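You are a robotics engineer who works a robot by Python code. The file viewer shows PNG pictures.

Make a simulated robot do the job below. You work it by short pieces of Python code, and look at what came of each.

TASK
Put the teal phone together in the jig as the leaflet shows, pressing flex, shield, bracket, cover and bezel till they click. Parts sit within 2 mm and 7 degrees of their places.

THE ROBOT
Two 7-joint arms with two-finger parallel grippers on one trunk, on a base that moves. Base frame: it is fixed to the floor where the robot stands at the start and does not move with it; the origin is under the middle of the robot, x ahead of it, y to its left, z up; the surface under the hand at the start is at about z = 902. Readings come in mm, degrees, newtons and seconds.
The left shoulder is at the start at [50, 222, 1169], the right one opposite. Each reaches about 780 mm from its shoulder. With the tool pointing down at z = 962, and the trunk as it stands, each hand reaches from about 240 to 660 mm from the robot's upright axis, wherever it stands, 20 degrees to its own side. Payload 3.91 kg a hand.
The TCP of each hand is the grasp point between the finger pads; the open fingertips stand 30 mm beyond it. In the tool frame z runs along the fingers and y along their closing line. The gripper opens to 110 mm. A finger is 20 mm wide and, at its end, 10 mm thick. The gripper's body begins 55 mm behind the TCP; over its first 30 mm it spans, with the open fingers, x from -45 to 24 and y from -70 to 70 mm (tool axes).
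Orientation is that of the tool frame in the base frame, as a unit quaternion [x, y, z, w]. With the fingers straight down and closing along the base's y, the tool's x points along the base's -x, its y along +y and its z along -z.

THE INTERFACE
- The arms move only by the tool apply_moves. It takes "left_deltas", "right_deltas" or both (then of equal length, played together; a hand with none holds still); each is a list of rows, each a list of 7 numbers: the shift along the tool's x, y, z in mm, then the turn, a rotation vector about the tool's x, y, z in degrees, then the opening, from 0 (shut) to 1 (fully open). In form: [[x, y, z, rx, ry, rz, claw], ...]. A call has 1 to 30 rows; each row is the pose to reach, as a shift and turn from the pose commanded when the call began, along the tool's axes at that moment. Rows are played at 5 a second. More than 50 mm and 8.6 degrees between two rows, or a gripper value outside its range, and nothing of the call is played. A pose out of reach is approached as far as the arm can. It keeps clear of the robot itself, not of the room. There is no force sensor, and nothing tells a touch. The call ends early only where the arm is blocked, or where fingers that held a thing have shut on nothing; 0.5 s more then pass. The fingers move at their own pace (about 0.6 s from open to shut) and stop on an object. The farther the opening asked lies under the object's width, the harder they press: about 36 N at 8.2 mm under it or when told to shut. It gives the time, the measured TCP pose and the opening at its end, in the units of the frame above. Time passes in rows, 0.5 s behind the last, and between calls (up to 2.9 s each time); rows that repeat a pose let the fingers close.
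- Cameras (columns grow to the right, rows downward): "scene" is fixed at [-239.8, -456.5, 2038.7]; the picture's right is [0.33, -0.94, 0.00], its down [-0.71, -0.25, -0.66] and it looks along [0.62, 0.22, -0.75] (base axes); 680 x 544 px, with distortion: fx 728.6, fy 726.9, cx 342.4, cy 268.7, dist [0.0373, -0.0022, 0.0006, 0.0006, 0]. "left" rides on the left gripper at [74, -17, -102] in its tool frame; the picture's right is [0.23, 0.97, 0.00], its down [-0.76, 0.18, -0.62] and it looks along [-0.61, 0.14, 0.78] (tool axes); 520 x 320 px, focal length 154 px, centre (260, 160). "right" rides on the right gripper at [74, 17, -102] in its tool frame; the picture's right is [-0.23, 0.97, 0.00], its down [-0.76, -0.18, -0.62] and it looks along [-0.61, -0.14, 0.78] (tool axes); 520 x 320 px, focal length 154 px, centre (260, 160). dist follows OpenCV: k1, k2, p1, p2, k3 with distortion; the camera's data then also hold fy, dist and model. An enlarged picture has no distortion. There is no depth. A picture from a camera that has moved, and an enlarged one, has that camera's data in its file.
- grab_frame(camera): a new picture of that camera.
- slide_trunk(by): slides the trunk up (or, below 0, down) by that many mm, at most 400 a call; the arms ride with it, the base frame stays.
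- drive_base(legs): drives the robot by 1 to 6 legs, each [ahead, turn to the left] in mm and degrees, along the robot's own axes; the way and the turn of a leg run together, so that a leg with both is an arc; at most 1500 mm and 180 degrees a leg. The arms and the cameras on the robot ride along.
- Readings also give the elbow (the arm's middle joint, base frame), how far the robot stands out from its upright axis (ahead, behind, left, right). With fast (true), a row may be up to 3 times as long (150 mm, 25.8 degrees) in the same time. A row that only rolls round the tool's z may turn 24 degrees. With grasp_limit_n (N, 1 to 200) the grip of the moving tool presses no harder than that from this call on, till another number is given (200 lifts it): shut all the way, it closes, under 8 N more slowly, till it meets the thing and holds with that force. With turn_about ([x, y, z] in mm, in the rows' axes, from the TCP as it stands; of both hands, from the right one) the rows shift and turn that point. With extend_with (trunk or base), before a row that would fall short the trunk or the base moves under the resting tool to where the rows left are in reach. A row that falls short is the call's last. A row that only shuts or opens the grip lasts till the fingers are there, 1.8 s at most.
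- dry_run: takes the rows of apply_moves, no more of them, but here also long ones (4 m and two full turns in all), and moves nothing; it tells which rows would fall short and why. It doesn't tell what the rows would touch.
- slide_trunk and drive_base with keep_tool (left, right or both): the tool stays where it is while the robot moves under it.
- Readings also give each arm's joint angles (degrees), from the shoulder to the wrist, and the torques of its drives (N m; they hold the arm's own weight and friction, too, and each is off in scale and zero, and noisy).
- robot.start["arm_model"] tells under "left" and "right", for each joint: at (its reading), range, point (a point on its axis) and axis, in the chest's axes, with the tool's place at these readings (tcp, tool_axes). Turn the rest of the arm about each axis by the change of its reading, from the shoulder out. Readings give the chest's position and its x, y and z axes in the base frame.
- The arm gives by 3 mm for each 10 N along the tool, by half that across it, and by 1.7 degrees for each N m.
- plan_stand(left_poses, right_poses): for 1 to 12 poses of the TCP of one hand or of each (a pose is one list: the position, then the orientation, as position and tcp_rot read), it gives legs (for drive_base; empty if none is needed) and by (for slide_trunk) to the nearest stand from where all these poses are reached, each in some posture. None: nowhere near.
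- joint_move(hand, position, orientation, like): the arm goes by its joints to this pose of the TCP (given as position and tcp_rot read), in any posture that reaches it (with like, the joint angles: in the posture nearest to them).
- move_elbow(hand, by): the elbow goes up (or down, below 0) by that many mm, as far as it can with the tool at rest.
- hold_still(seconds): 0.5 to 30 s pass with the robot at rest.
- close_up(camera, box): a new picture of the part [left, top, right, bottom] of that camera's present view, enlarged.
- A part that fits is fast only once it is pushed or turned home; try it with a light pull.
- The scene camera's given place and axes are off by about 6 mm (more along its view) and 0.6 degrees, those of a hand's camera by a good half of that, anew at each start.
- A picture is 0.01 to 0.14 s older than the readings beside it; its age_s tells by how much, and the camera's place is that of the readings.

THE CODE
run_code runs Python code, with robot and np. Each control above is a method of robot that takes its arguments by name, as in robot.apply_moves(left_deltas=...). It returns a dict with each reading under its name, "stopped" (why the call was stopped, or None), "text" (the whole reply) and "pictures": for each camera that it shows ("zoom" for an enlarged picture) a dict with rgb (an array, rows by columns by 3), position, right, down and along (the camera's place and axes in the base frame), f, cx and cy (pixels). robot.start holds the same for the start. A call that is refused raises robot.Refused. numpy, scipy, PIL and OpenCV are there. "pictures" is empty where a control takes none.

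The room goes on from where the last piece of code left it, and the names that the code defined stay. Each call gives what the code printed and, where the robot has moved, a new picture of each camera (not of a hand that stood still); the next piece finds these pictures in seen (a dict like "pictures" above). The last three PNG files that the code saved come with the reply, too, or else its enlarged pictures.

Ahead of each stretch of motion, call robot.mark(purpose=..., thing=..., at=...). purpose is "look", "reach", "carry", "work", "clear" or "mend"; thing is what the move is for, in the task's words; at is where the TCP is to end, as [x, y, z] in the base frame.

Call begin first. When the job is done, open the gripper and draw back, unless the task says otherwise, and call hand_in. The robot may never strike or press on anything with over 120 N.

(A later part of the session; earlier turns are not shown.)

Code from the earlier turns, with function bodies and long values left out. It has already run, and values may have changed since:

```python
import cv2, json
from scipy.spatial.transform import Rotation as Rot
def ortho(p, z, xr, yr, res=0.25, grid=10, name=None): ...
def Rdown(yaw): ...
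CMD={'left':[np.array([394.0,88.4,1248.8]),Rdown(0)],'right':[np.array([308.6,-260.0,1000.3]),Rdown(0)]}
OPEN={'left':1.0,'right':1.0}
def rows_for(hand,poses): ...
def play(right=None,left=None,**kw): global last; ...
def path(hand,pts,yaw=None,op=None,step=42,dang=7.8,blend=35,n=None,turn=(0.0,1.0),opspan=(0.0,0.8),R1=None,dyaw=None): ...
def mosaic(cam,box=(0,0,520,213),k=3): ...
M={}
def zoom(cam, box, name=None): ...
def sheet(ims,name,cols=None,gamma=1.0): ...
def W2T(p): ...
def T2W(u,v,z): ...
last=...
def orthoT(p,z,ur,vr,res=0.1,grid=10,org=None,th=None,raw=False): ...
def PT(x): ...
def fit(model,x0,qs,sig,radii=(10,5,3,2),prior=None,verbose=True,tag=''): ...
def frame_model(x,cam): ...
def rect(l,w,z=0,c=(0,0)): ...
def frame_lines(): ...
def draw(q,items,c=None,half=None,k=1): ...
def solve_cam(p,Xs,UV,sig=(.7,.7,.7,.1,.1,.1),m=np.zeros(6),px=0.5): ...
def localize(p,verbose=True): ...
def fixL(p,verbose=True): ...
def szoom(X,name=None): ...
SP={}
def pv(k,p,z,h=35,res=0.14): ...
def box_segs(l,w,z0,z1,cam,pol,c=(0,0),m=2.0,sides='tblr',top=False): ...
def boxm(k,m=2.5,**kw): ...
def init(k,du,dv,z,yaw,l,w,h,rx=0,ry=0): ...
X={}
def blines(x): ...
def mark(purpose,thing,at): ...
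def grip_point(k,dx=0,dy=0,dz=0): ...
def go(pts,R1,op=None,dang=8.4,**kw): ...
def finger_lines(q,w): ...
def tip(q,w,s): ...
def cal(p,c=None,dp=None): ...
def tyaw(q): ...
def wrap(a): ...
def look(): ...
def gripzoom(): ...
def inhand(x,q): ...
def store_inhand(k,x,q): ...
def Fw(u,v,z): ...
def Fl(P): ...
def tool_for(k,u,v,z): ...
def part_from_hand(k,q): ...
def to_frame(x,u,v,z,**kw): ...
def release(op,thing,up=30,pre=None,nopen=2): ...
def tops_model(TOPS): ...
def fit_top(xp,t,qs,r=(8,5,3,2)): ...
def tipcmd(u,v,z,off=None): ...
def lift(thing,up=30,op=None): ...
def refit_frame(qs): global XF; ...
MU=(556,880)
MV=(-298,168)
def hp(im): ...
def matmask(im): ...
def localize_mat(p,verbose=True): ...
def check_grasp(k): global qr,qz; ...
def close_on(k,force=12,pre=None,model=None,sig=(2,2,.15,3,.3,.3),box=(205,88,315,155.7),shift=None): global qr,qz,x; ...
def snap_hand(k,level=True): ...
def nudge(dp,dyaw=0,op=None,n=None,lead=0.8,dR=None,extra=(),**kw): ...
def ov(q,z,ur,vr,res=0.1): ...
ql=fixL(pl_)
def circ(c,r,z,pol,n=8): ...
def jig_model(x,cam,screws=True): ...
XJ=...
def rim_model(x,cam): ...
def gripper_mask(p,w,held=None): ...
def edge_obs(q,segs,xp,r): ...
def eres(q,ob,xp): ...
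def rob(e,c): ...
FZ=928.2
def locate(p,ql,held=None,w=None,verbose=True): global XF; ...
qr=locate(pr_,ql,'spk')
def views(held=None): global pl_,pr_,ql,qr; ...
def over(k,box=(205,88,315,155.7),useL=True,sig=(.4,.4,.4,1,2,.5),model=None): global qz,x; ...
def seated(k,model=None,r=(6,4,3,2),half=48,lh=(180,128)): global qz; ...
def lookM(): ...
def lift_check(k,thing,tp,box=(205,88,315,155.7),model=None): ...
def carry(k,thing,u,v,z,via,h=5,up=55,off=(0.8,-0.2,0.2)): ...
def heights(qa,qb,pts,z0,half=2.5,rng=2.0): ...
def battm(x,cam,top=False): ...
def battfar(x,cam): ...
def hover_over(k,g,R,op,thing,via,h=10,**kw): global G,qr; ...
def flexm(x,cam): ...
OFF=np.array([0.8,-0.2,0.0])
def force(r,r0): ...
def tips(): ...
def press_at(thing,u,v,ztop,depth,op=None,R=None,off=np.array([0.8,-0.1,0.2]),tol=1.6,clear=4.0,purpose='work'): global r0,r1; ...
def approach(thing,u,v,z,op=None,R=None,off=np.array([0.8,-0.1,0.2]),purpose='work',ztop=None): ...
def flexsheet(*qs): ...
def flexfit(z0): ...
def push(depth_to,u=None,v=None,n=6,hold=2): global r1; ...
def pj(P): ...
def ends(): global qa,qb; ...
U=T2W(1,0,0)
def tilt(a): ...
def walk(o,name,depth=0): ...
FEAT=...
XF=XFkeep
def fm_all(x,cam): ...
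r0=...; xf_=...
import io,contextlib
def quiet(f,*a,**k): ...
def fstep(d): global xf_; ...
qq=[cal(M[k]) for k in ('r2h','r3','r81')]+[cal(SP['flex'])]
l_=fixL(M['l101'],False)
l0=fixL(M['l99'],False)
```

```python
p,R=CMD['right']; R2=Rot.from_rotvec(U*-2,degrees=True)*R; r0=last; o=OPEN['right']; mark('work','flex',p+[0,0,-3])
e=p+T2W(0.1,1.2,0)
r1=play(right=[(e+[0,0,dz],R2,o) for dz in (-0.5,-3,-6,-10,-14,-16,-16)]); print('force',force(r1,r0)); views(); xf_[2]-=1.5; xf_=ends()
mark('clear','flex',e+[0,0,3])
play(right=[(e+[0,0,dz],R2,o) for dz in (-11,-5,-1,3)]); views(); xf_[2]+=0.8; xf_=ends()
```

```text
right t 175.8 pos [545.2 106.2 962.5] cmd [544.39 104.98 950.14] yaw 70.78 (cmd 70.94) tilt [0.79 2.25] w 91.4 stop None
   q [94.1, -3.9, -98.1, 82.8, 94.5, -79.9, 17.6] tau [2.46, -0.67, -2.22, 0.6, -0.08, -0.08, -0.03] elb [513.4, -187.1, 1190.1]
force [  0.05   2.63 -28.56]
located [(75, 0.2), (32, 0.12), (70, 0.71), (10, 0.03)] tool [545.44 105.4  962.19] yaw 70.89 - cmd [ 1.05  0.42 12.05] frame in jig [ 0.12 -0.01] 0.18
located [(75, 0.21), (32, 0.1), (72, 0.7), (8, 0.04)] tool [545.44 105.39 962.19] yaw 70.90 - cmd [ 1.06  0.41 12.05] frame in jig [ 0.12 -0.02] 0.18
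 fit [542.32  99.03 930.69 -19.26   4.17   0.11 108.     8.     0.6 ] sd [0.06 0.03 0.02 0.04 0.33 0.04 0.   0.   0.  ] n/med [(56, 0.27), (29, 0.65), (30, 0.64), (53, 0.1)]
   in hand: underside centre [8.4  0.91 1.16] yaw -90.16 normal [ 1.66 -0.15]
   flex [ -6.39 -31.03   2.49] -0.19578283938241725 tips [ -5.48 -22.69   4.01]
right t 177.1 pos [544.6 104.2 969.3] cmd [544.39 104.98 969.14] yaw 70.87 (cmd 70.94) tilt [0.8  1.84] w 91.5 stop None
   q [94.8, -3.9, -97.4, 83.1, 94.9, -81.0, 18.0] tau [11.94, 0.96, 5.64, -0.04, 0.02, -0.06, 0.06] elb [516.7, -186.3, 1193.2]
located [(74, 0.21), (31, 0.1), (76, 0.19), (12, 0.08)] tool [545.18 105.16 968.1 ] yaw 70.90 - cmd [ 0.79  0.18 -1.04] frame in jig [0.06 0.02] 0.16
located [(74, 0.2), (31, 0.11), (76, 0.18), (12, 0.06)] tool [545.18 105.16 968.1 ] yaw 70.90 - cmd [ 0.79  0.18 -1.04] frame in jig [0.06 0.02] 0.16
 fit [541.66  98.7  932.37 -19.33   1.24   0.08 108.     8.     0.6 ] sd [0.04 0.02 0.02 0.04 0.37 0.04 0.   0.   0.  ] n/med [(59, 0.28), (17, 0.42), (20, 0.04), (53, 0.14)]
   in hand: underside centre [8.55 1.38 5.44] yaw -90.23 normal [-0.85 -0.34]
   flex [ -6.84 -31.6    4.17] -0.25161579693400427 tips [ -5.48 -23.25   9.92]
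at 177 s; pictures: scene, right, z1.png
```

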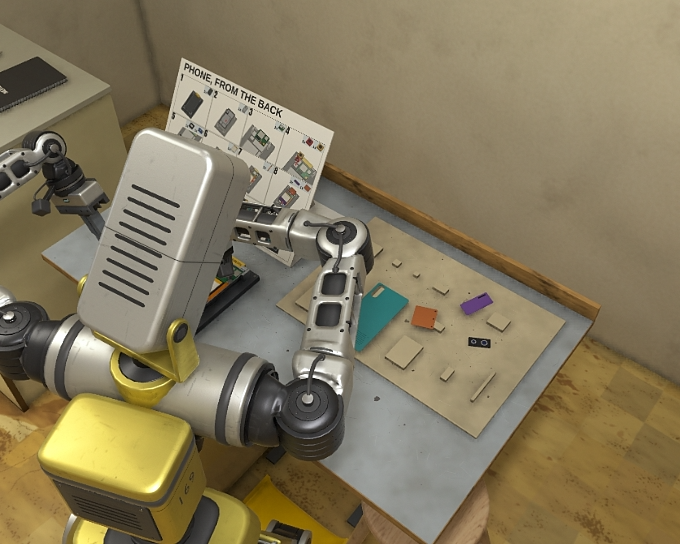

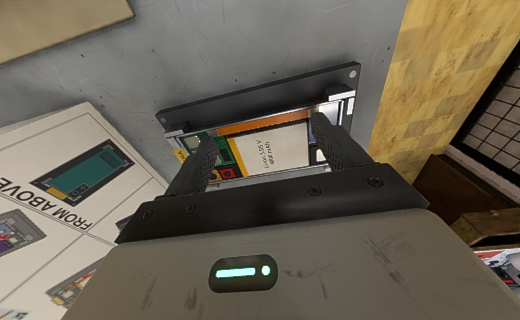

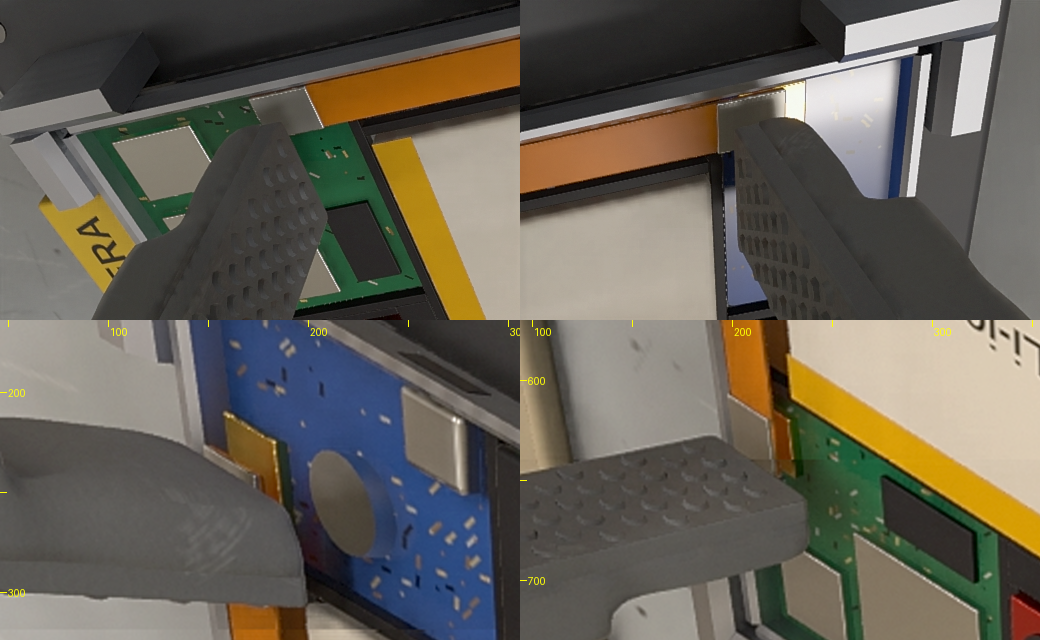

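```python
XFkeep=XF.copy()
def inframe(i,w):
    global XF
    l_=fixL(M['l%d'%(i+1)],False); r_=locate(M['r%d'%i],l_,None,w=w,verbose=False); r_=locate(M['r%d'%i],l_,None,w=w,verbose=False); out=[]
    Rf,tf=PT(XF)
    for q in (r_,l_):
        q=dict(q); q['position']=Rf.T@(q['position']-tf)
        for k in ('right','down','along'): q[k]=Rf.T@q[k]
        out.append(q)
    return out
V96=inframe(96,16); V124=inframe(124,107.5); XF=XFkeep
VV=[V96[0],V96[1],V124[0],V124[1]]
FEAT.update({'batt':((-9,6.5,4.6),(80.7,57.6),1)})
for k,(c,(a_,b_),pol) in FEAT.items():
    hh={'gold':1.5,'red':1.5,'batt':2.1,'sockA':1.5,'sockB':1.5}.get(k,0)
    def mdl(x,cam,pol=pol,hh=hh):
        sd=''.join(s for s,ok in (('t',cam[0]<x[6]/2),('b',cam[0]>-x[6]/2),('l',cam[1]<x[7]/2),('r',cam[1]>-x[7]/2)) if ok or hh==0)
        return box_segs(x[6],x[7],0,0,cam,pol,m=1.5,top=True,sides=sd)
    try: x=fit(mdl,[*c,0,0,0,a_,b_,0],VV,[1,1,1,2,3,3,.3,.3,0],(5,3,2),tag=k)
    except Exception as e: print(k,e)
sheet([ortho(q,4.0,(-85,85),(-42,42),0.18,10) for q in (V96[0],V124[0],V124[1])],'z1.png',3,0.7)
```

```text
sockA fit [ 43.   -29.98   2.55  -0.21  -0.58  -0.38  10.     8.01   0.  ] sd [0.22 0.17 0.17 1.5  2.47 1.73 0.3  0.27 0.  ] n/med [(2, 0.41), (8, 0.04), (8, 0.07)]
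sockB fit [-58.9  -30.94   2.44  -0.09  -1.15  -0.18   9.92   8.12   0.  ] sd [0.08 0.08 0.14 1.19 1.9  1.58 0.15 0.16 0.  ] n/med [(8, 0.39), (4, 0.19), (8, 0.05), (8, 0.06)]
canS fit [ 68.38 -25.     2.55   0.19  -0.55  -0.29  15.08  13.08   0.  ] sd [0.12 0.14 0.1  0.85 0.82 0.69 0.19 0.24 0.  ] n/med [(22, 0.19), (11, 0.04), (22, 0.14)]
canL fit [63.37 -2.09  2.46  0.07 -0.35 -0.17 25.14 25.    0.  ] sd [0.1  0.11 0.09 0.38 0.37 0.35 0.17 0.21 0.  ] n/med [(19, 0.28), (44, 0.66), (17, 0.08), (44, 0.16)]
chip fit [42.27  0.35  1.46 -0.63 -1.66 -0.59  9.12 18.33  0.  ] sd [0.08 0.07 0.07 0.75 0.43 1.25 0.18 0.13 0.  ] n/med [(22, 0.41), (22, 0.27), (22, 0.48), (22, 0.19)]
grille fit [-64.94  22.33   4.19   0.12  -0.1    0.23  12.26  17.22   0.  ] sd [0.02 0.04 0.04 0.29 0.29 0.59 0.06 0.08 0.  ] n/med [(22, 0.1), (22, 0.03), (22, 0.18), (22, 0.14)]
gold fit [69.24 26.14  4.55  0.11 -0.11  0.1  19.01 19.06  0.  ] sd [0.26 0.14 0.15 0.73 0.82 0.74 0.3  0.27 0.  ] n/med [(4, 0.13), (16, 0.04), (11, 0.09), (16, 0.12)]
red fit [48.99 25.84  3.91 -0.08 -0.22  0.33 15.   15.05  0.  ] sd [0.22 0.15 0.14 0.88 1.15 0.97 0.3  0.25 0.  ] n/med [(11, 0.14), (11, 0.1), (11, 0.05), (11, 0.09)]
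batt fit [-9.33  6.47  4.45  0.2  -0.1  -0.05 80.67 57.29  0.  ] sd [0.04 0.08 0.08 0.07 0.13 0.07 0.09 0.18 0.  ] n/med [(44, 0.06), (46, 0.04), (68, 0.05), (46, 0.04)]
at 177 s; pictures: z1.png
```

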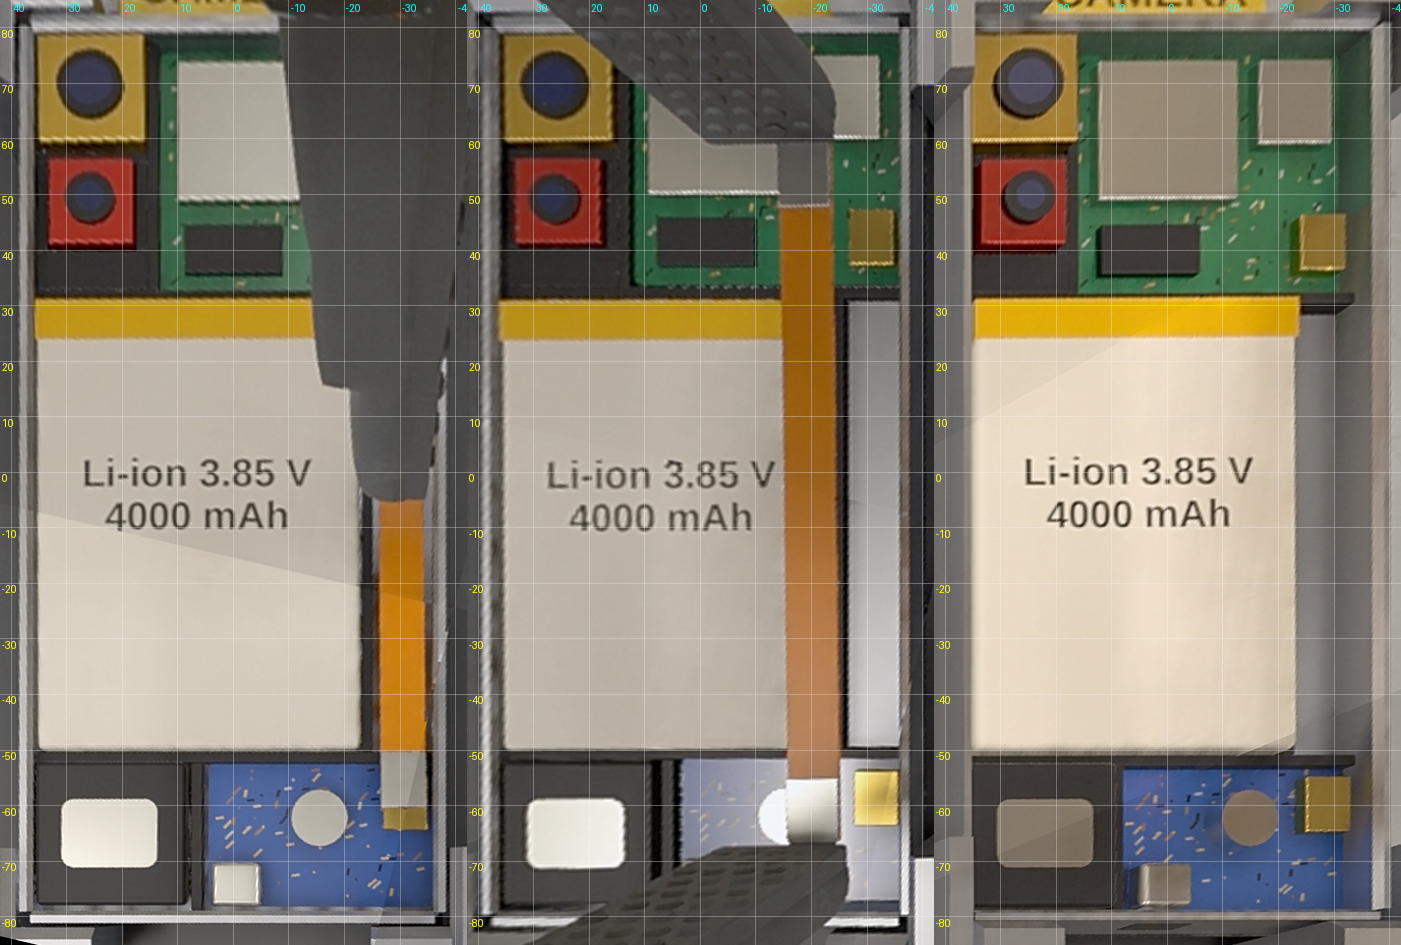

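```python
def lortho(i,z,u,v,h=7):
    l_=LC[i]
    return orthoT(l_,FZ+z,(u-h,u+h-1e-6),(v-h,v+h-1e-6),0.1,0,XJ,XJ[3],raw=True).astype(np.float32).mean(2)
idx=[int(k[1:]) for k in M if k[0]=='l' and k[1:].isdigit() and int(k[1:])>=80]
sel=[80,91,97,111,117,125,151,157]+[i for i in idx if i>157][3::6]+[idx[-1]]
LC={i:fixL(M['l%d'%i],False) for i in sel}
PTS={'slot':(5.4,-81,0,5),'rib':(2.5,33,26,3),'blue':(1,-72,-22,5),'blue2':(1,-60,-1,5),'spk':(4.2,-65,22,10),'batt':(4.5,-3,18,9),'main':(2.6,68,-22,9),'main2':(2.6,50,8,5),'red':(4,49,26,7),'gold':(4.6,69,26,8)}
print('   '+' '.join('%13s'%k for k in PTS))
for i in sel:
    row=[]
    for k,(z_,u_,v_,h_) in PTS.items():
        a,b=lortho(125,z_,u_,v_,h_),lortho(i,z_,u_,v_,h_)
        try:
            cc,W_=cv2.findTransformECC(a,b,np.eye(2,3,dtype=np.float32),cv2.MOTION_TRANSLATION,(3,100,1e-6),None,9); row.append('%6.2f %6.2f'%(-W_[1,2]*0.1,-W_[0,2]*0.1) if cc>0.9 else '     -      -')
        except Exception as e: row.append('     x      x')
    print(i,' '.join(row))
```

```text
slot           rib          blue         blue2           spk          batt          main         main2           red          gold
80  -0.05   0.01   0.15  -0.30  -0.28   0.17      -      -   0.05   0.07   0.09  -0.18  -0.71  -0.56  -0.49  -0.45   0.19  -0.45   0.14  -0.56
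91  -0.05   0.14   0.13  -0.13  -0.29   0.17      -      -   0.01   0.08   0.06  -0.20  -0.81  -0.63  -0.57  -0.41   0.14  -0.48   0.11  -0.60
97  -0.07   0.16   0.10  -0.41  -0.31   0.26      -      -   0.02   0.16   0.04  -0.12  -0.81  -0.47  -0.59  -0.38   0.11  -0.40   0.09  -0.52
111  -0.09   0.35   0.03   0.19  -0.26   0.46  -0.18   0.41  -0.03   0.37  -0.00   0.28  -0.25   0.11  -0.13   0.14   0.04   0.13   0.04   0.08
117  -0.10   0.41   0.07  -0.52      -      -      -      -  -0.03   0.31   0.03   0.21      -      -  -0.13   0.10   0.07   0.08   0.06   0.02
125  -0.00   0.00   0.00   0.00  -0.00   0.00  -0.00   0.00  -0.00  -0.00   0.00  -0.00   0.00   0.00   0.00  -0.00   0.00   0.00  -0.00   0.00
151  -0.01   0.07   0.00  -0.02      -      -   0.01  -0.00   0.03  -0.01   0.01  -0.01      -      -  -0.22  -0.49  -0.00  -0.03   0.01  -0.02
157  -0.05   0.26  -0.02  -0.56  -0.07   0.34  -0.06   0.33  -0.11   0.21  -0.04   0.15  -0.22  -0.44  -0.11  -0.37  -0.01   0.07  -0.03   0.02
165  -0.22   0.57  -0.12   0.23      -      -  -0.21   0.49  -0.14   0.37  -0.15   0.23      -      -  -0.24  -0.28  -0.12   0.08  -0.13   0.02
177  -0.19   0.72  -0.10  -0.50      -      -  -0.15   0.54  -0.14   0.38  -0.13   0.26      -      -  -0.59  -0.36  -0.12   0.14  -0.12   0.07
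189  -0.24   0.03  -0.12  -0.50  -0.56   0.08  -0.54   0.05  -0.19  -0.11  -0.13  -0.01   0.19  -1.88  -0.29  -1.25  -0.13   0.00  -0.15   0.01
201  -0.35   0.05  -0.12   0.11  -0.88   0.17      x      x  -0.27  -0.05  -0.15   0.00      -      -  -0.48  -1.33  -0.13  -0.00  -0.12   0.01
213  -0.37   0.03  -0.31  -0.49  -0.77   0.20  -0.75   0.12  -0.29  -0.16  -0.29  -0.03      -      -  -0.63  -1.30  -0.36  -0.02  -0.41  -0.00
217  -0.42  -0.30  -0.27  -0.49  -0.87  -0.26      x      x  -0.34  -0.21  -0.27  -0.18  -0.89  -0.89  -1.12  -1.02  -0.27  -0.21  -0.27  -0.21
at 177 s; pictures: none, as the robot has not moved
```

```python
p,R=CMD['right']; r0=last; o=96/110; e=p+T2W(-0.9,-0.9,0); mark('work','flex',e+[0,0,-6])
r1=play(right=[(e+[0,0,dz],R,o) for dz in (5,12,14,14,10,-6,-17,-18,-18)]); print('force',force(r1,r0))
robot.hold_still(seconds=2.5); views(); xf_[2]-=1.5; xf_=ends()
mark('clear','flex',e)
play(right=[(e+[0,0,dz],R,o) for dz in (-13,-8,-4,-1)]); views(); xf_[2]+=0.8; xf_=ends()
```

```text
right t 178.9 pos [543.4 104.1 963. ] cmd [543.24 104.43 951.14] yaw 70.94 (cmd 70.94) tilt [0.76 2.09] w 96.0 stop None
   q [94.1, -3.8, -98.0, 83.0, 94.6, -80.3, 17.7] tau [4.9, -0.97, -0.6, -0.54, -0.46, 0.66, 0.0] elb [516.4, -187.9, 1188.4]
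force [  3.07   6.47 -23.83]
located [(75, 0.2), (25, 0.05), (65, 0.41), (12, 0.08)] tool [544.24 104.3  962.06] yaw 70.99 - cmd [ 1.   -0.13 10.93] frame in jig [0.17 0.29] 0.03
located [(75, 0.18), (25, 0.05), (65, 0.43), (10, 0.09)] tool [544.25 104.3  962.06] yaw 70.99 - cmd [ 1.01 -0.13 10.92] frame in jig [0.18 0.3 ] 0.01
 fit [541.78  99.02 931.46 -18.79  -1.15   0.9  108.     8.     0.6 ] sd [0.04 0.03 0.03 0.04 0.47 0.07 0.   0.   0.  ] n/med [(60, 0.25), (30, 0.44), (30, 0.19), (29, 0.35)]
   in hand: underside centre [6.89 0.62 0.38] yaw -89.78 normal [-3.21 -0.9 ]
   flex [ -6.86 -31.56   3.26] 0.43686321594952915 tips [ -6.26 -24.68   3.88]
right t 182.5 pos [543.9 104.8 968.9] cmd [543.24 104.43 968.14] yaw 71.04 (cmd 70.94) tilt [0.67 2.02] w 96.0 stop None
   q [94.7, -3.7, -97.2, 83.4, 94.9, -81.1, 18.0] tau [11.92, 1.0, 5.69, -0.13, 0.0, 0.02, 0.02] elb [516.2, -186.0, 1193.6]
located [(74, 0.18), (26, 0.1), (77, 0.18), (12, 0.05)] tool [544.21 104.14 968.08] yaw 70.96 - cmd [ 0.97 -0.29 -0.06] frame in jig [0.16 0.44] 0.02
located [(74, 0.16), (25, 0.13), (77, 0.16), (10, 0.06)] tool [544.22 104.14 968.08] yaw 70.97 - cmd [ 0.98 -0.29 -0.06] frame in jig [0.16 0.46] 0.02
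 fit [541.85  99.48 932.45 -19.22  -0.3    0.01 108.     8.     0.6 ] sd [0.05 0.03 0.02 0.04 0.35 0.04 0.   0.   0.  ] n/med [(50, 0.16), (30, 0.83), (24, 0.27), (55, 0.16)]
   in hand: underside centre [6.46 0.73 5.41] yaw -90.19 normal [-2.37 -0.02]
   flex [ -6.93 -31.25   4.25] -0.00063594248138088 tips [ -6.22 -24.99   9.9 ]
at 183 s; pictures: scene, right, z1.png
```

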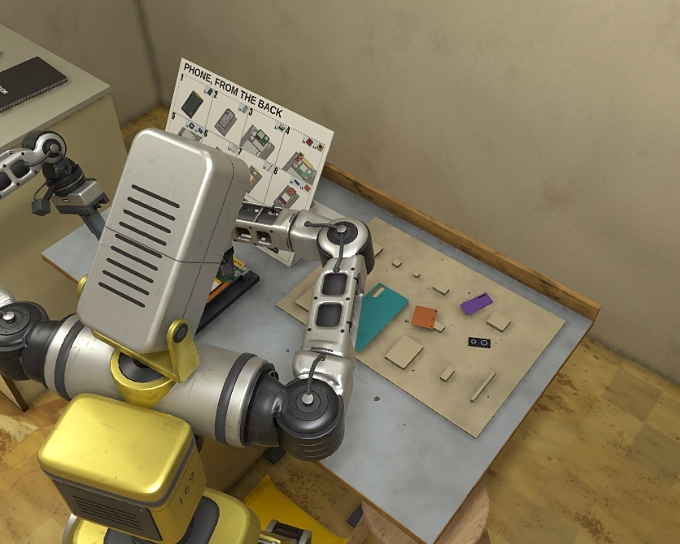

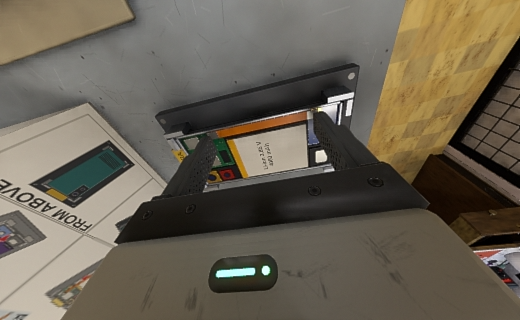

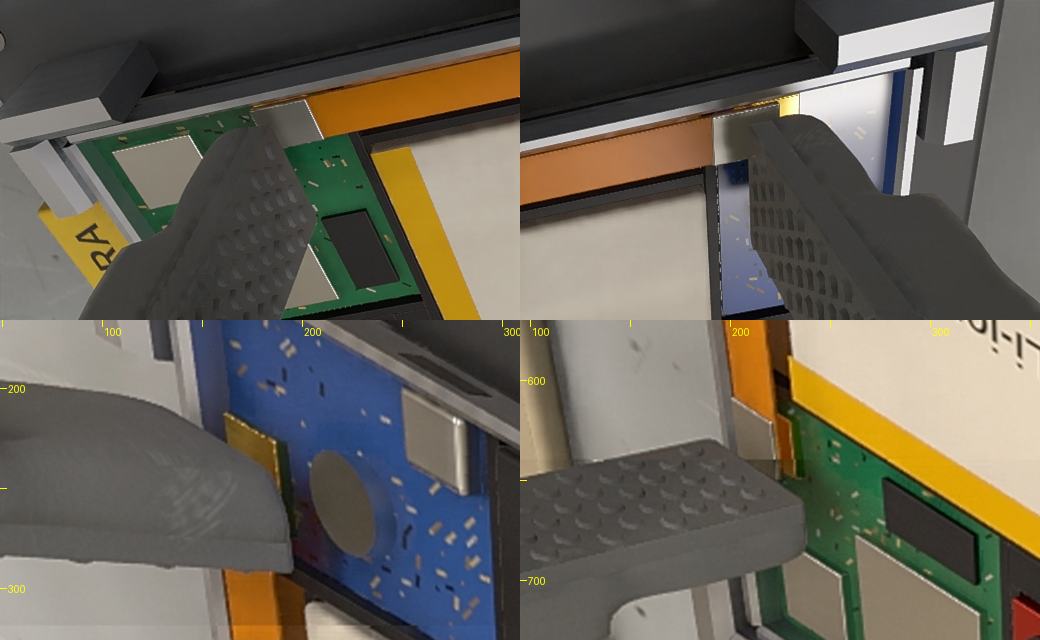

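```python
ps=mosaic('scene',(340,200,570,440),6); qs0=cal(ps)
print(W2T(np.array([611,-205,915])),MU,MV)
a=orthoT(qs0,915.1,(560,940),(-330,170),0.4,20,raw=True)
sheet([a],'z1.png',1,0.9)
```

```text
[644.42   7.9 ] (556, 880) (-298, 168)
at 183 s; pictures: z1.png
```

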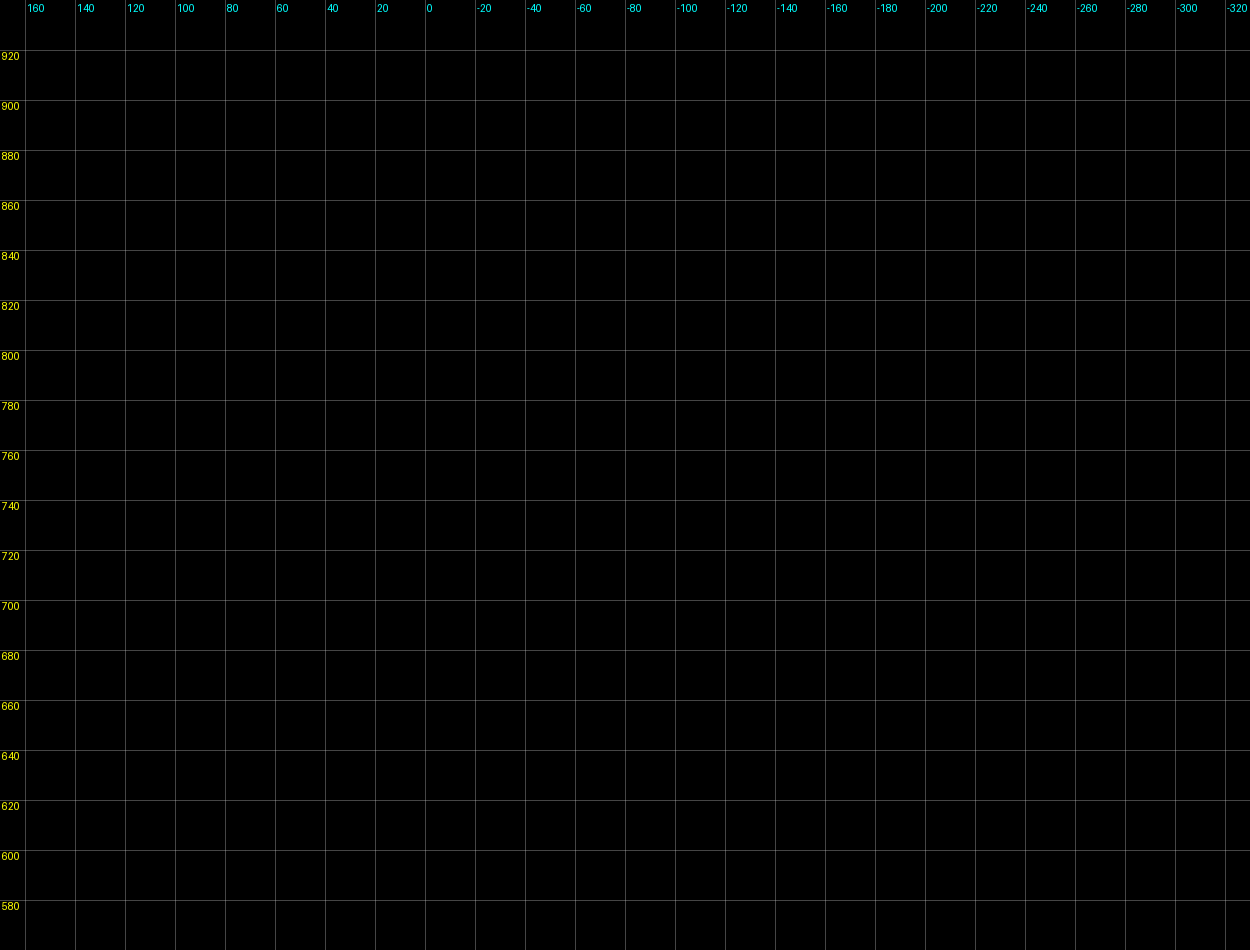

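```python
ps=zoom('scene',[300,210,580,434]); qs0=cal(ps)
a=orthoT(qs0,915.1,(550,900),(-310,170),0.4,20,raw=True)
sheet([a],'z1.png',1,0.9)
```

```text
at 183 s; pictures: z1.png
```

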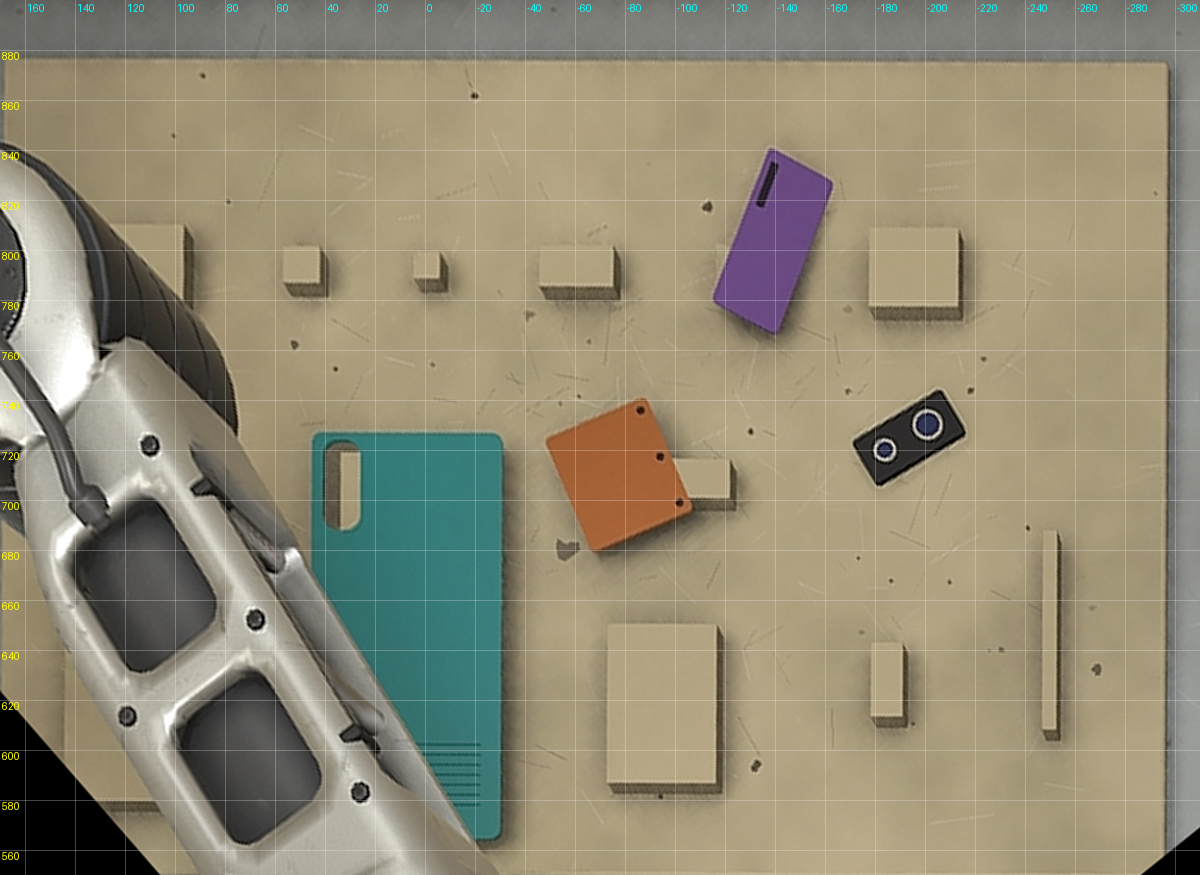

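```python
p,R=CMD['right']; Rn=Rdown(XF[3]); e=tipcmd(-6.9,-42.0,8.5,np.array([0.8,-0.1,0.2])); mark('work','flex',e-[0,0,5])
pr=path('right',[p+[0,0,14],e+[0,0,14],e+[0,0,1.5]],R1=Rn,op=13,step=18,blend=10,dang=8.4,turn=(0.1,0.9),opspan=(0.15,0.6)); pr+=[(e,Rn,pr[-1][2])]
print(len(pr),robot.dry_run(right_deltas=rows_for('right',pr))['text'][:200])
r0=play(right=pr,grasp_limit_n=36); views(); views(); print(tips()); x=flexfit(4.1)
sheet([draw(ql,[],Fw(-6,-30,4),(130,130),2.4),zoom('right',[215,90,305,145.4])['rgb']],'z1.png',2,0.8)
```

```text
17 every row is in reach
right t 186.2 pos [538.   88.6 965.9] cmd [537.54  89.42 966.5 ] yaw -19.00 (cmd -19.22) tilt [-0.21  0.15] w 12.7 stop None
   q [98.1, -2.5, -101.4, 86.1, 99.2, -78.8, 108.3] tau [11.26, 1.45, 5.41, -0.38, -0.03, 0.07, -0.04] elb [512.5, -193.1, 1210.4]
located [(49, 0.22), (53, 0.06), (83, 0.13), (22, 0.04)] tool [538.27  89.45 966.18] yaw -18.99 - cmd [ 0.73  0.02 -0.32] frame in jig [0.15 0.56] 0.06
located [(49, 0.21), (54, 0.06), (84, 0.12), (24, 0.03)] tool [538.27  89.45 966.18] yaw -18.99 - cmd [ 0.73  0.02 -0.32] frame in jig [0.15 0.56] 0.06
[ -7.09 -41.99   7.98]
 fit [541.85  99.6  932.51 -18.98   0.23  -0.15 108.     8.     0.6 ] sd [0.06 0.09 0.06 0.15 0.36 0.1  0.   0.   0.  ] n/med [(30, 0.13), (60, 0.08)]
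   flex [ -6.99 -31.24   4.31] 0.19453052541433635 [ 0.23 -0.15]
at 186 s; pictures: scene, right, z1.png
```

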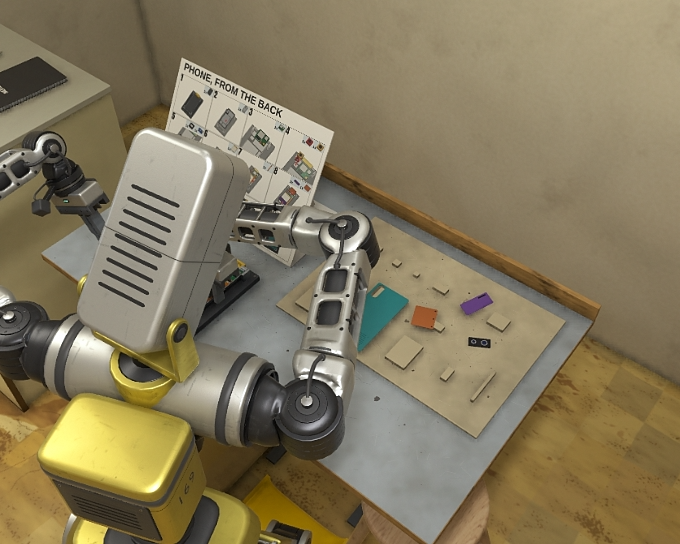

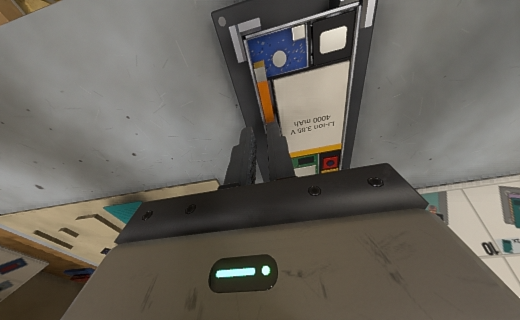

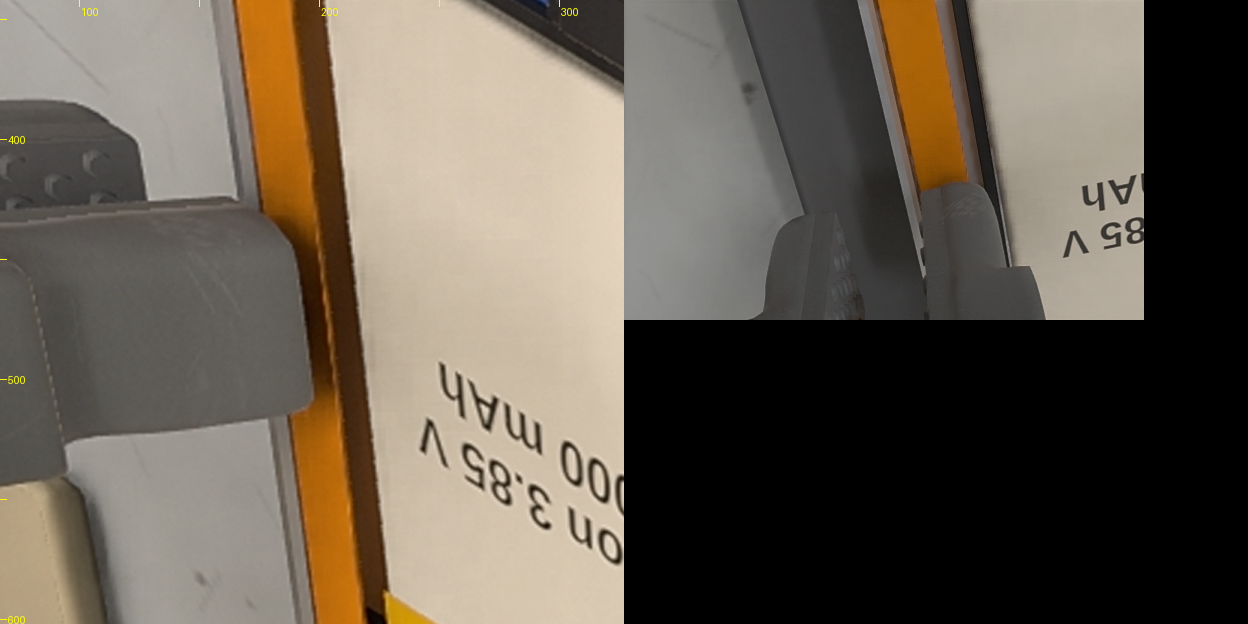

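```python
p,R=CMD['right']; o=OPEN['right']
play(right=[(p+[0,0,-2.5],R,o),(p+[0,0,-4.3],R,o),(p+T2W(0.5,0.35,-4.6),R,o),(p+T2W(1.0,0.7,-4.8),R,o)]); print(force(last,r0)); views(); views(); print(tips()); x=flexfit(3.0)
sheet([draw(ql,[],Fw(-6,-30,4),(130,130),2.4),zoom('right',[215,90,305,145.4])['rgb']],'z1.png',2,0.8)
```

```text
right t 187.2 pos [539.9  91.2 962. ] cmd [538.72  89.76 961.7 ] yaw -19.00 (cmd -19.22) tilt [-0.21  0.15] w 12.7 stop None
   q [97.7, -2.7, -101.7, 85.6, 98.9, -78.6, 108.0] tau [11.32, 0.36, 5.34, -1.05, -0.05, 0.01, -0.02] elb [513.9, -192.8, 1206.8]
[ 0.81  2.53 -1.21]
located [(47, 0.29), (52, 0.06), (84, 0.14), (20, 0.03)] tool [539.74  89.32 961.84] yaw -18.97 - cmd [ 1.02 -0.43  0.14] frame in jig [0.18 0.5 ] 0.09
located [(47, 0.28), (53, 0.06), (85, 0.15), (20, 0.05)] tool [539.74  89.33 961.85] yaw -18.97 - cmd [ 1.02 -0.43  0.15] frame in jig [0.18 0.5 ] 0.09
[ -5.71 -41.56   3.65]
 fit [542.95  99.95 931.22 -18.78   3.69  -0.21 108.     8.     0.6 ] sd [0.06 0.1  0.07 0.18 0.34 0.12 0.   0.   0.  ] n/med [(30, 0.09), (60, 0.1)]
   flex [ -6.11 -30.48   3.02] 0.36580136623683757 [ 3.69 -0.21]
at 187 s; pictures: scene, right, z1.png
```

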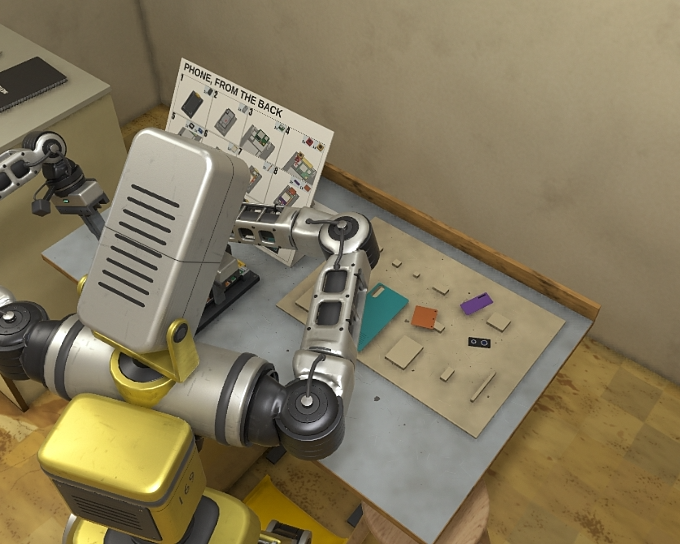

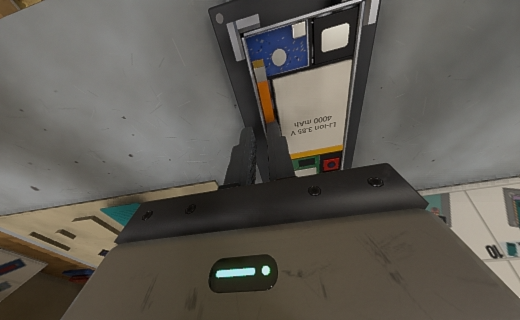

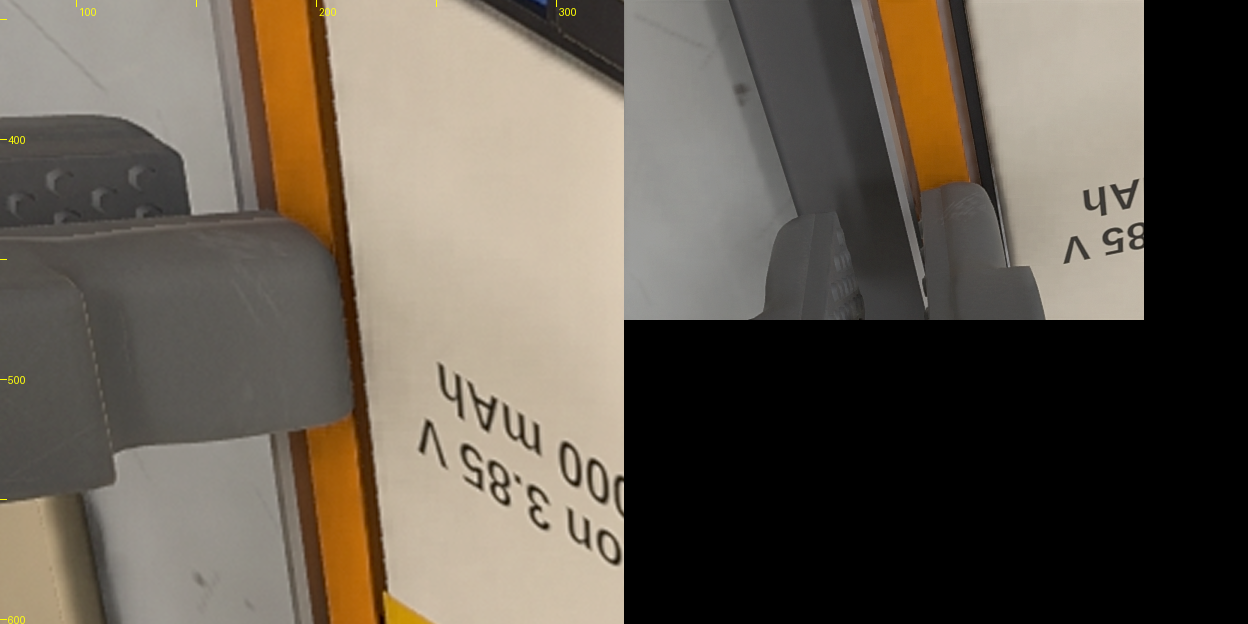

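```python
p,R=CMD['right']; o=OPEN['right']
r1=play(right=[(p+[0,0,dz],R,o) for dz in (-2,-6,-11,-16,-21,-25,-27,-27)]); print(force(last,r0)); views(); views(); print(tips()); x=flexfit(2.4)
sheet([draw(ql,[],Fw(-6,-30,4),(130,130),2.4),zoom('right',[215,90,305,145.4])['rgb']],'z1.png',2,0.8)
```

```text
right t 188.9 pos [539.8  91.4 961.3] cmd [538.72  89.76 934.7 ] yaw -19.00 (cmd -19.22) tilt [0.7  1.39] w 11.0 stop None
   q [97.9, -2.4, -102.4, 86.0, 98.5, -76.7, 108.1] tau [-5.07, -3.17, -7.84, 1.45, -0.17, 1.4, 0.1] elb [514.4, -195.2, 1208.0]
[  1.34   8.97 -50.8 ]
located [(47, 0.28), (55, 0.05), (72, 0.23), (24, 0.03)] tool [539.91  89.56 960.41] yaw -18.94 - cmd [ 1.19 -0.19 25.71] frame in jig [0.16 0.55] 0.07
located [(47, 0.29), (54, 0.05), (68, 0.23), (24, 0.05)] tool [539.91  89.56 960.4 ] yaw -18.94 - cmd [ 1.19 -0.19 25.7 ] frame in jig [0.16 0.55] 0.07
[ -5.41 -40.61   2.21]
 fit [544.21  99.88 930.71 -18.94   4.31   0.24 108.     8.     0.6 ] sd [0.08 0.1  0.07 0.17 0.35 0.12 0.   0.   0.  ] n/med [(26, 0.07), (60, 0.12)]
   flex [ -4.87 -30.19   2.51] 0.22870428822449185 [4.31 0.24]
at 189 s; pictures: scene, z1.png
```

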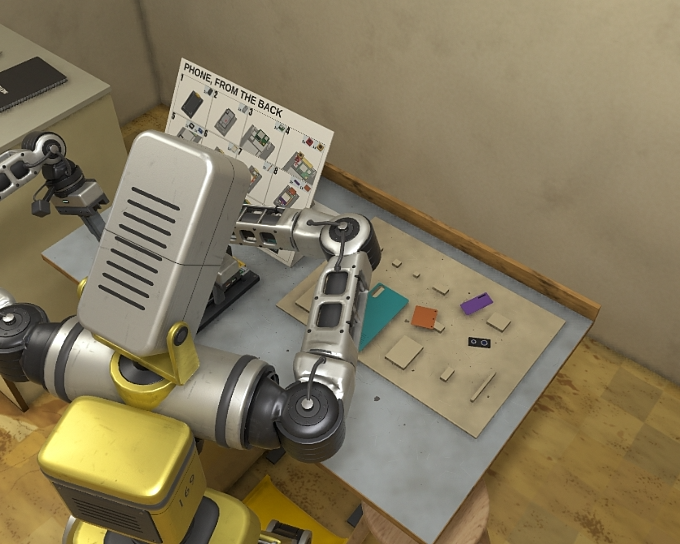

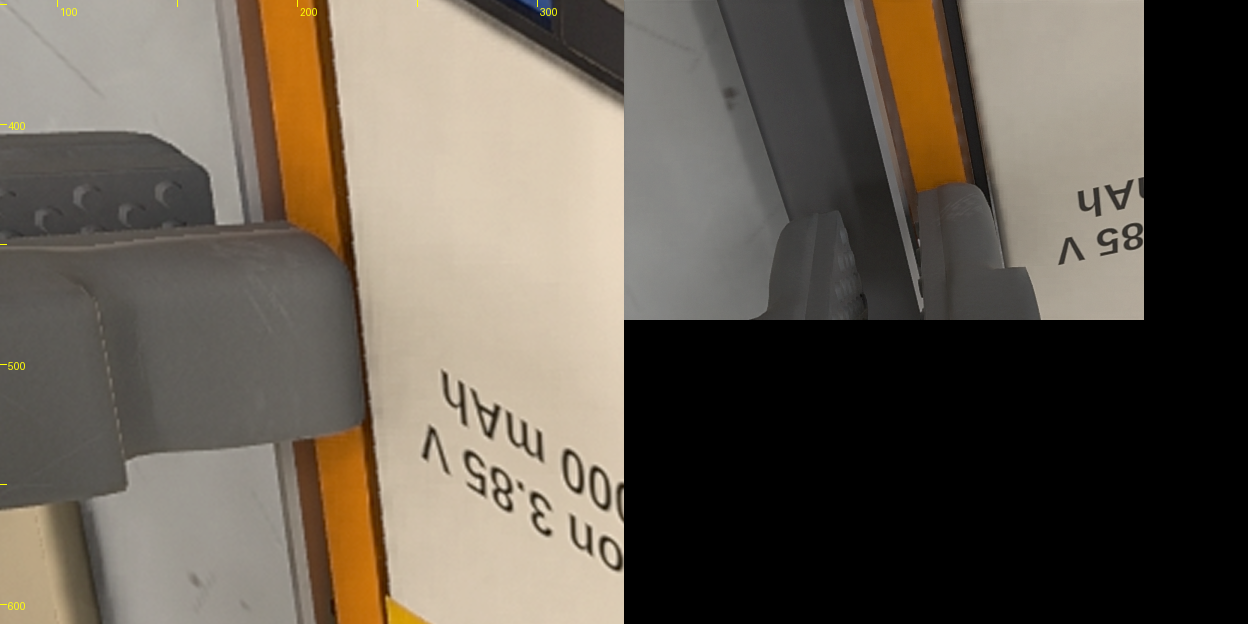

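```python
p,R=CMD['right']; o=OPEN['right']; mark('clear','flex',p+[0,0,34])
play(right=[(p+[0,0,dz],R,o) for dz in (5,12,19,24,27,30,34)]); views(); views(); print(tips()); x=flexfit(3.4)
sheet([draw(ql,[],Fw(-50,-30,4),(130,130),2.4),draw(ql,[],Fw(40,-30,4),(130,130),2.4)],'z1.png',2,0.8)
```

```text
right t 190.6 pos [539.2  90.6 967.8] cmd [538.72  89.76 968.7 ] yaw -19.00 (cmd -19.22) tilt [-0.19  0.26] w 12.4 stop None
   q [98.7, -2.7, -101.3, 85.7, 99.9, -78.9, 107.9] tau [11.77, 1.36, 5.46, -0.86, 0.02, -0.04, 0.0] elb [513.8, -194.0, 1211.6]
located [(48, 0.28), (55, 0.06), (84, 0.21), (26, 0.03)] tool [539.67  89.66 967.77] yaw -18.96 - cmd [ 0.95 -0.09 -0.93] frame in jig [0.13 0.54] 0.06
located [(48, 0.26), (54, 0.06), (83, 0.2), (26, 0.03)] tool [539.66  89.66 967.77] yaw -18.96 - cmd [ 0.95 -0.09 -0.93] frame in jig [0.13 0.54] 0.06
[ -5.84 -41.31   9.57]
 fit [543.04 100.12 932.4  -18.77   2.29  -0.11 108.     8.     0.6 ] sd [0.06 0.09 0.06 0.16 0.35 0.11 0.   0.   0.  ] n/med [(30, 0.1), (60, 0.09)]
   flex [ -6.01 -30.33   4.2 ] 0.41165891020472145 [ 2.29 -0.11]
at 191 s; pictures: scene, right, z1.png
```

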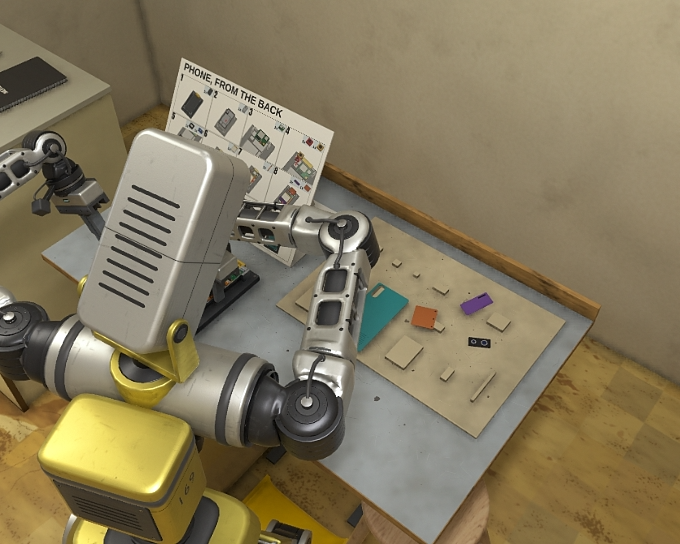

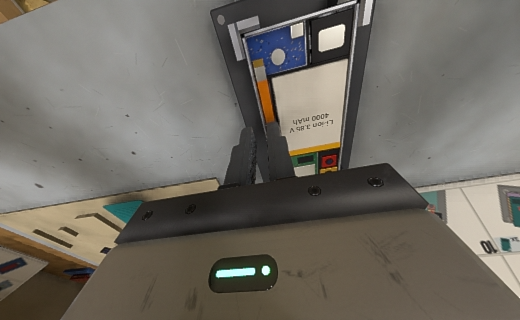

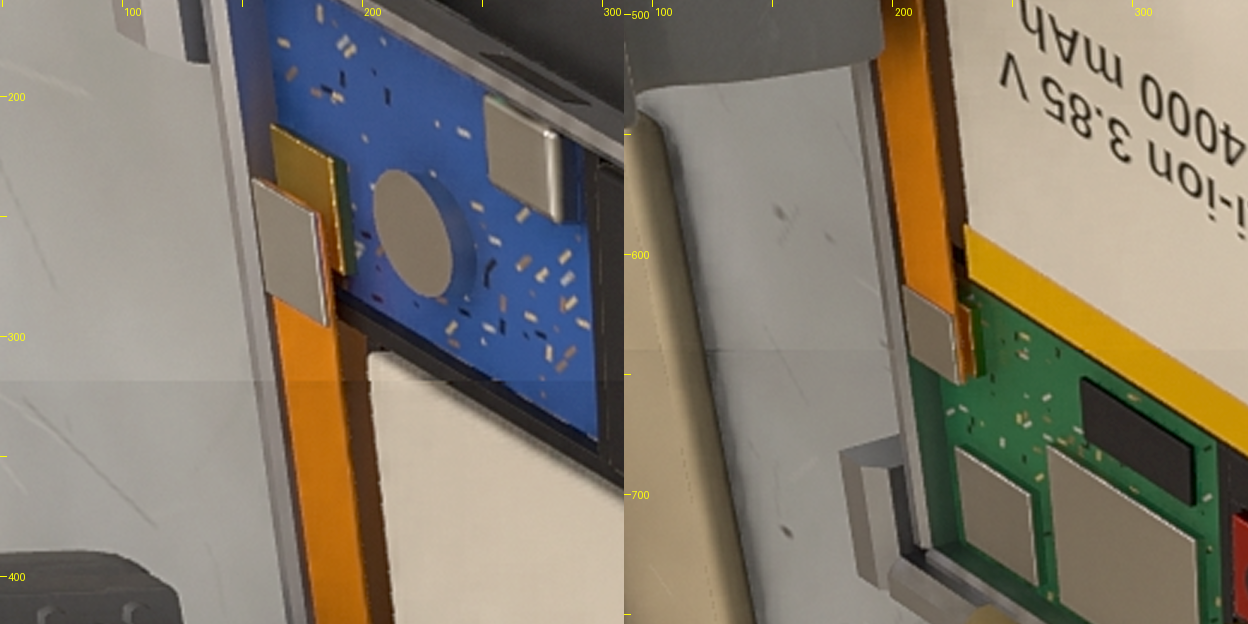

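```python
print(OFF)
k='shield'; qs_=cal(szoom(X[k][:3])); x=fit(boxm(k,3),X[k],[qs_],[2,2,.1,3,.2,.2,0,0,0],(8,5,3,2))
x=fit(boxm(k,3),X[k],[cal(SP[k])],[2,2,.1,3,.2,.2,0,0,0],(8,5,3,2))
g=grip_point(k,0,11,-1.0)+[0,0,30]; Rg=Rdown(X[k][3]+90); print(g)
fq={'tp':g,'Rt':Rg.as_matrix()}
sheet([draw(qs_,[(X[k],blines(X[k]),(255,255,0,130)),finger_lines(fq,53)],k=1.4)],'z1.png')
```

```text
[ 0.8 -0.2  0. ]
 fit [ 644.58 -307.3   914.98  -86.23    0.09    0.06   44.11   49.05    0.87] sd [0.09 0.03 0.1  0.13 0.11 0.17 0.   0.   0.  ] n/med [(80, 0.05)]
 fit [ 644.56 -307.33  914.98  -86.24    0.08    0.05   44.11   49.05    0.87] sd [0.09 0.03 0.1  0.13 0.11 0.17 0.   0.   0.  ] n/med [(80, 0.03)]
[ 655.52 -306.59  943.98]
at 191 s; pictures: z1.png
```

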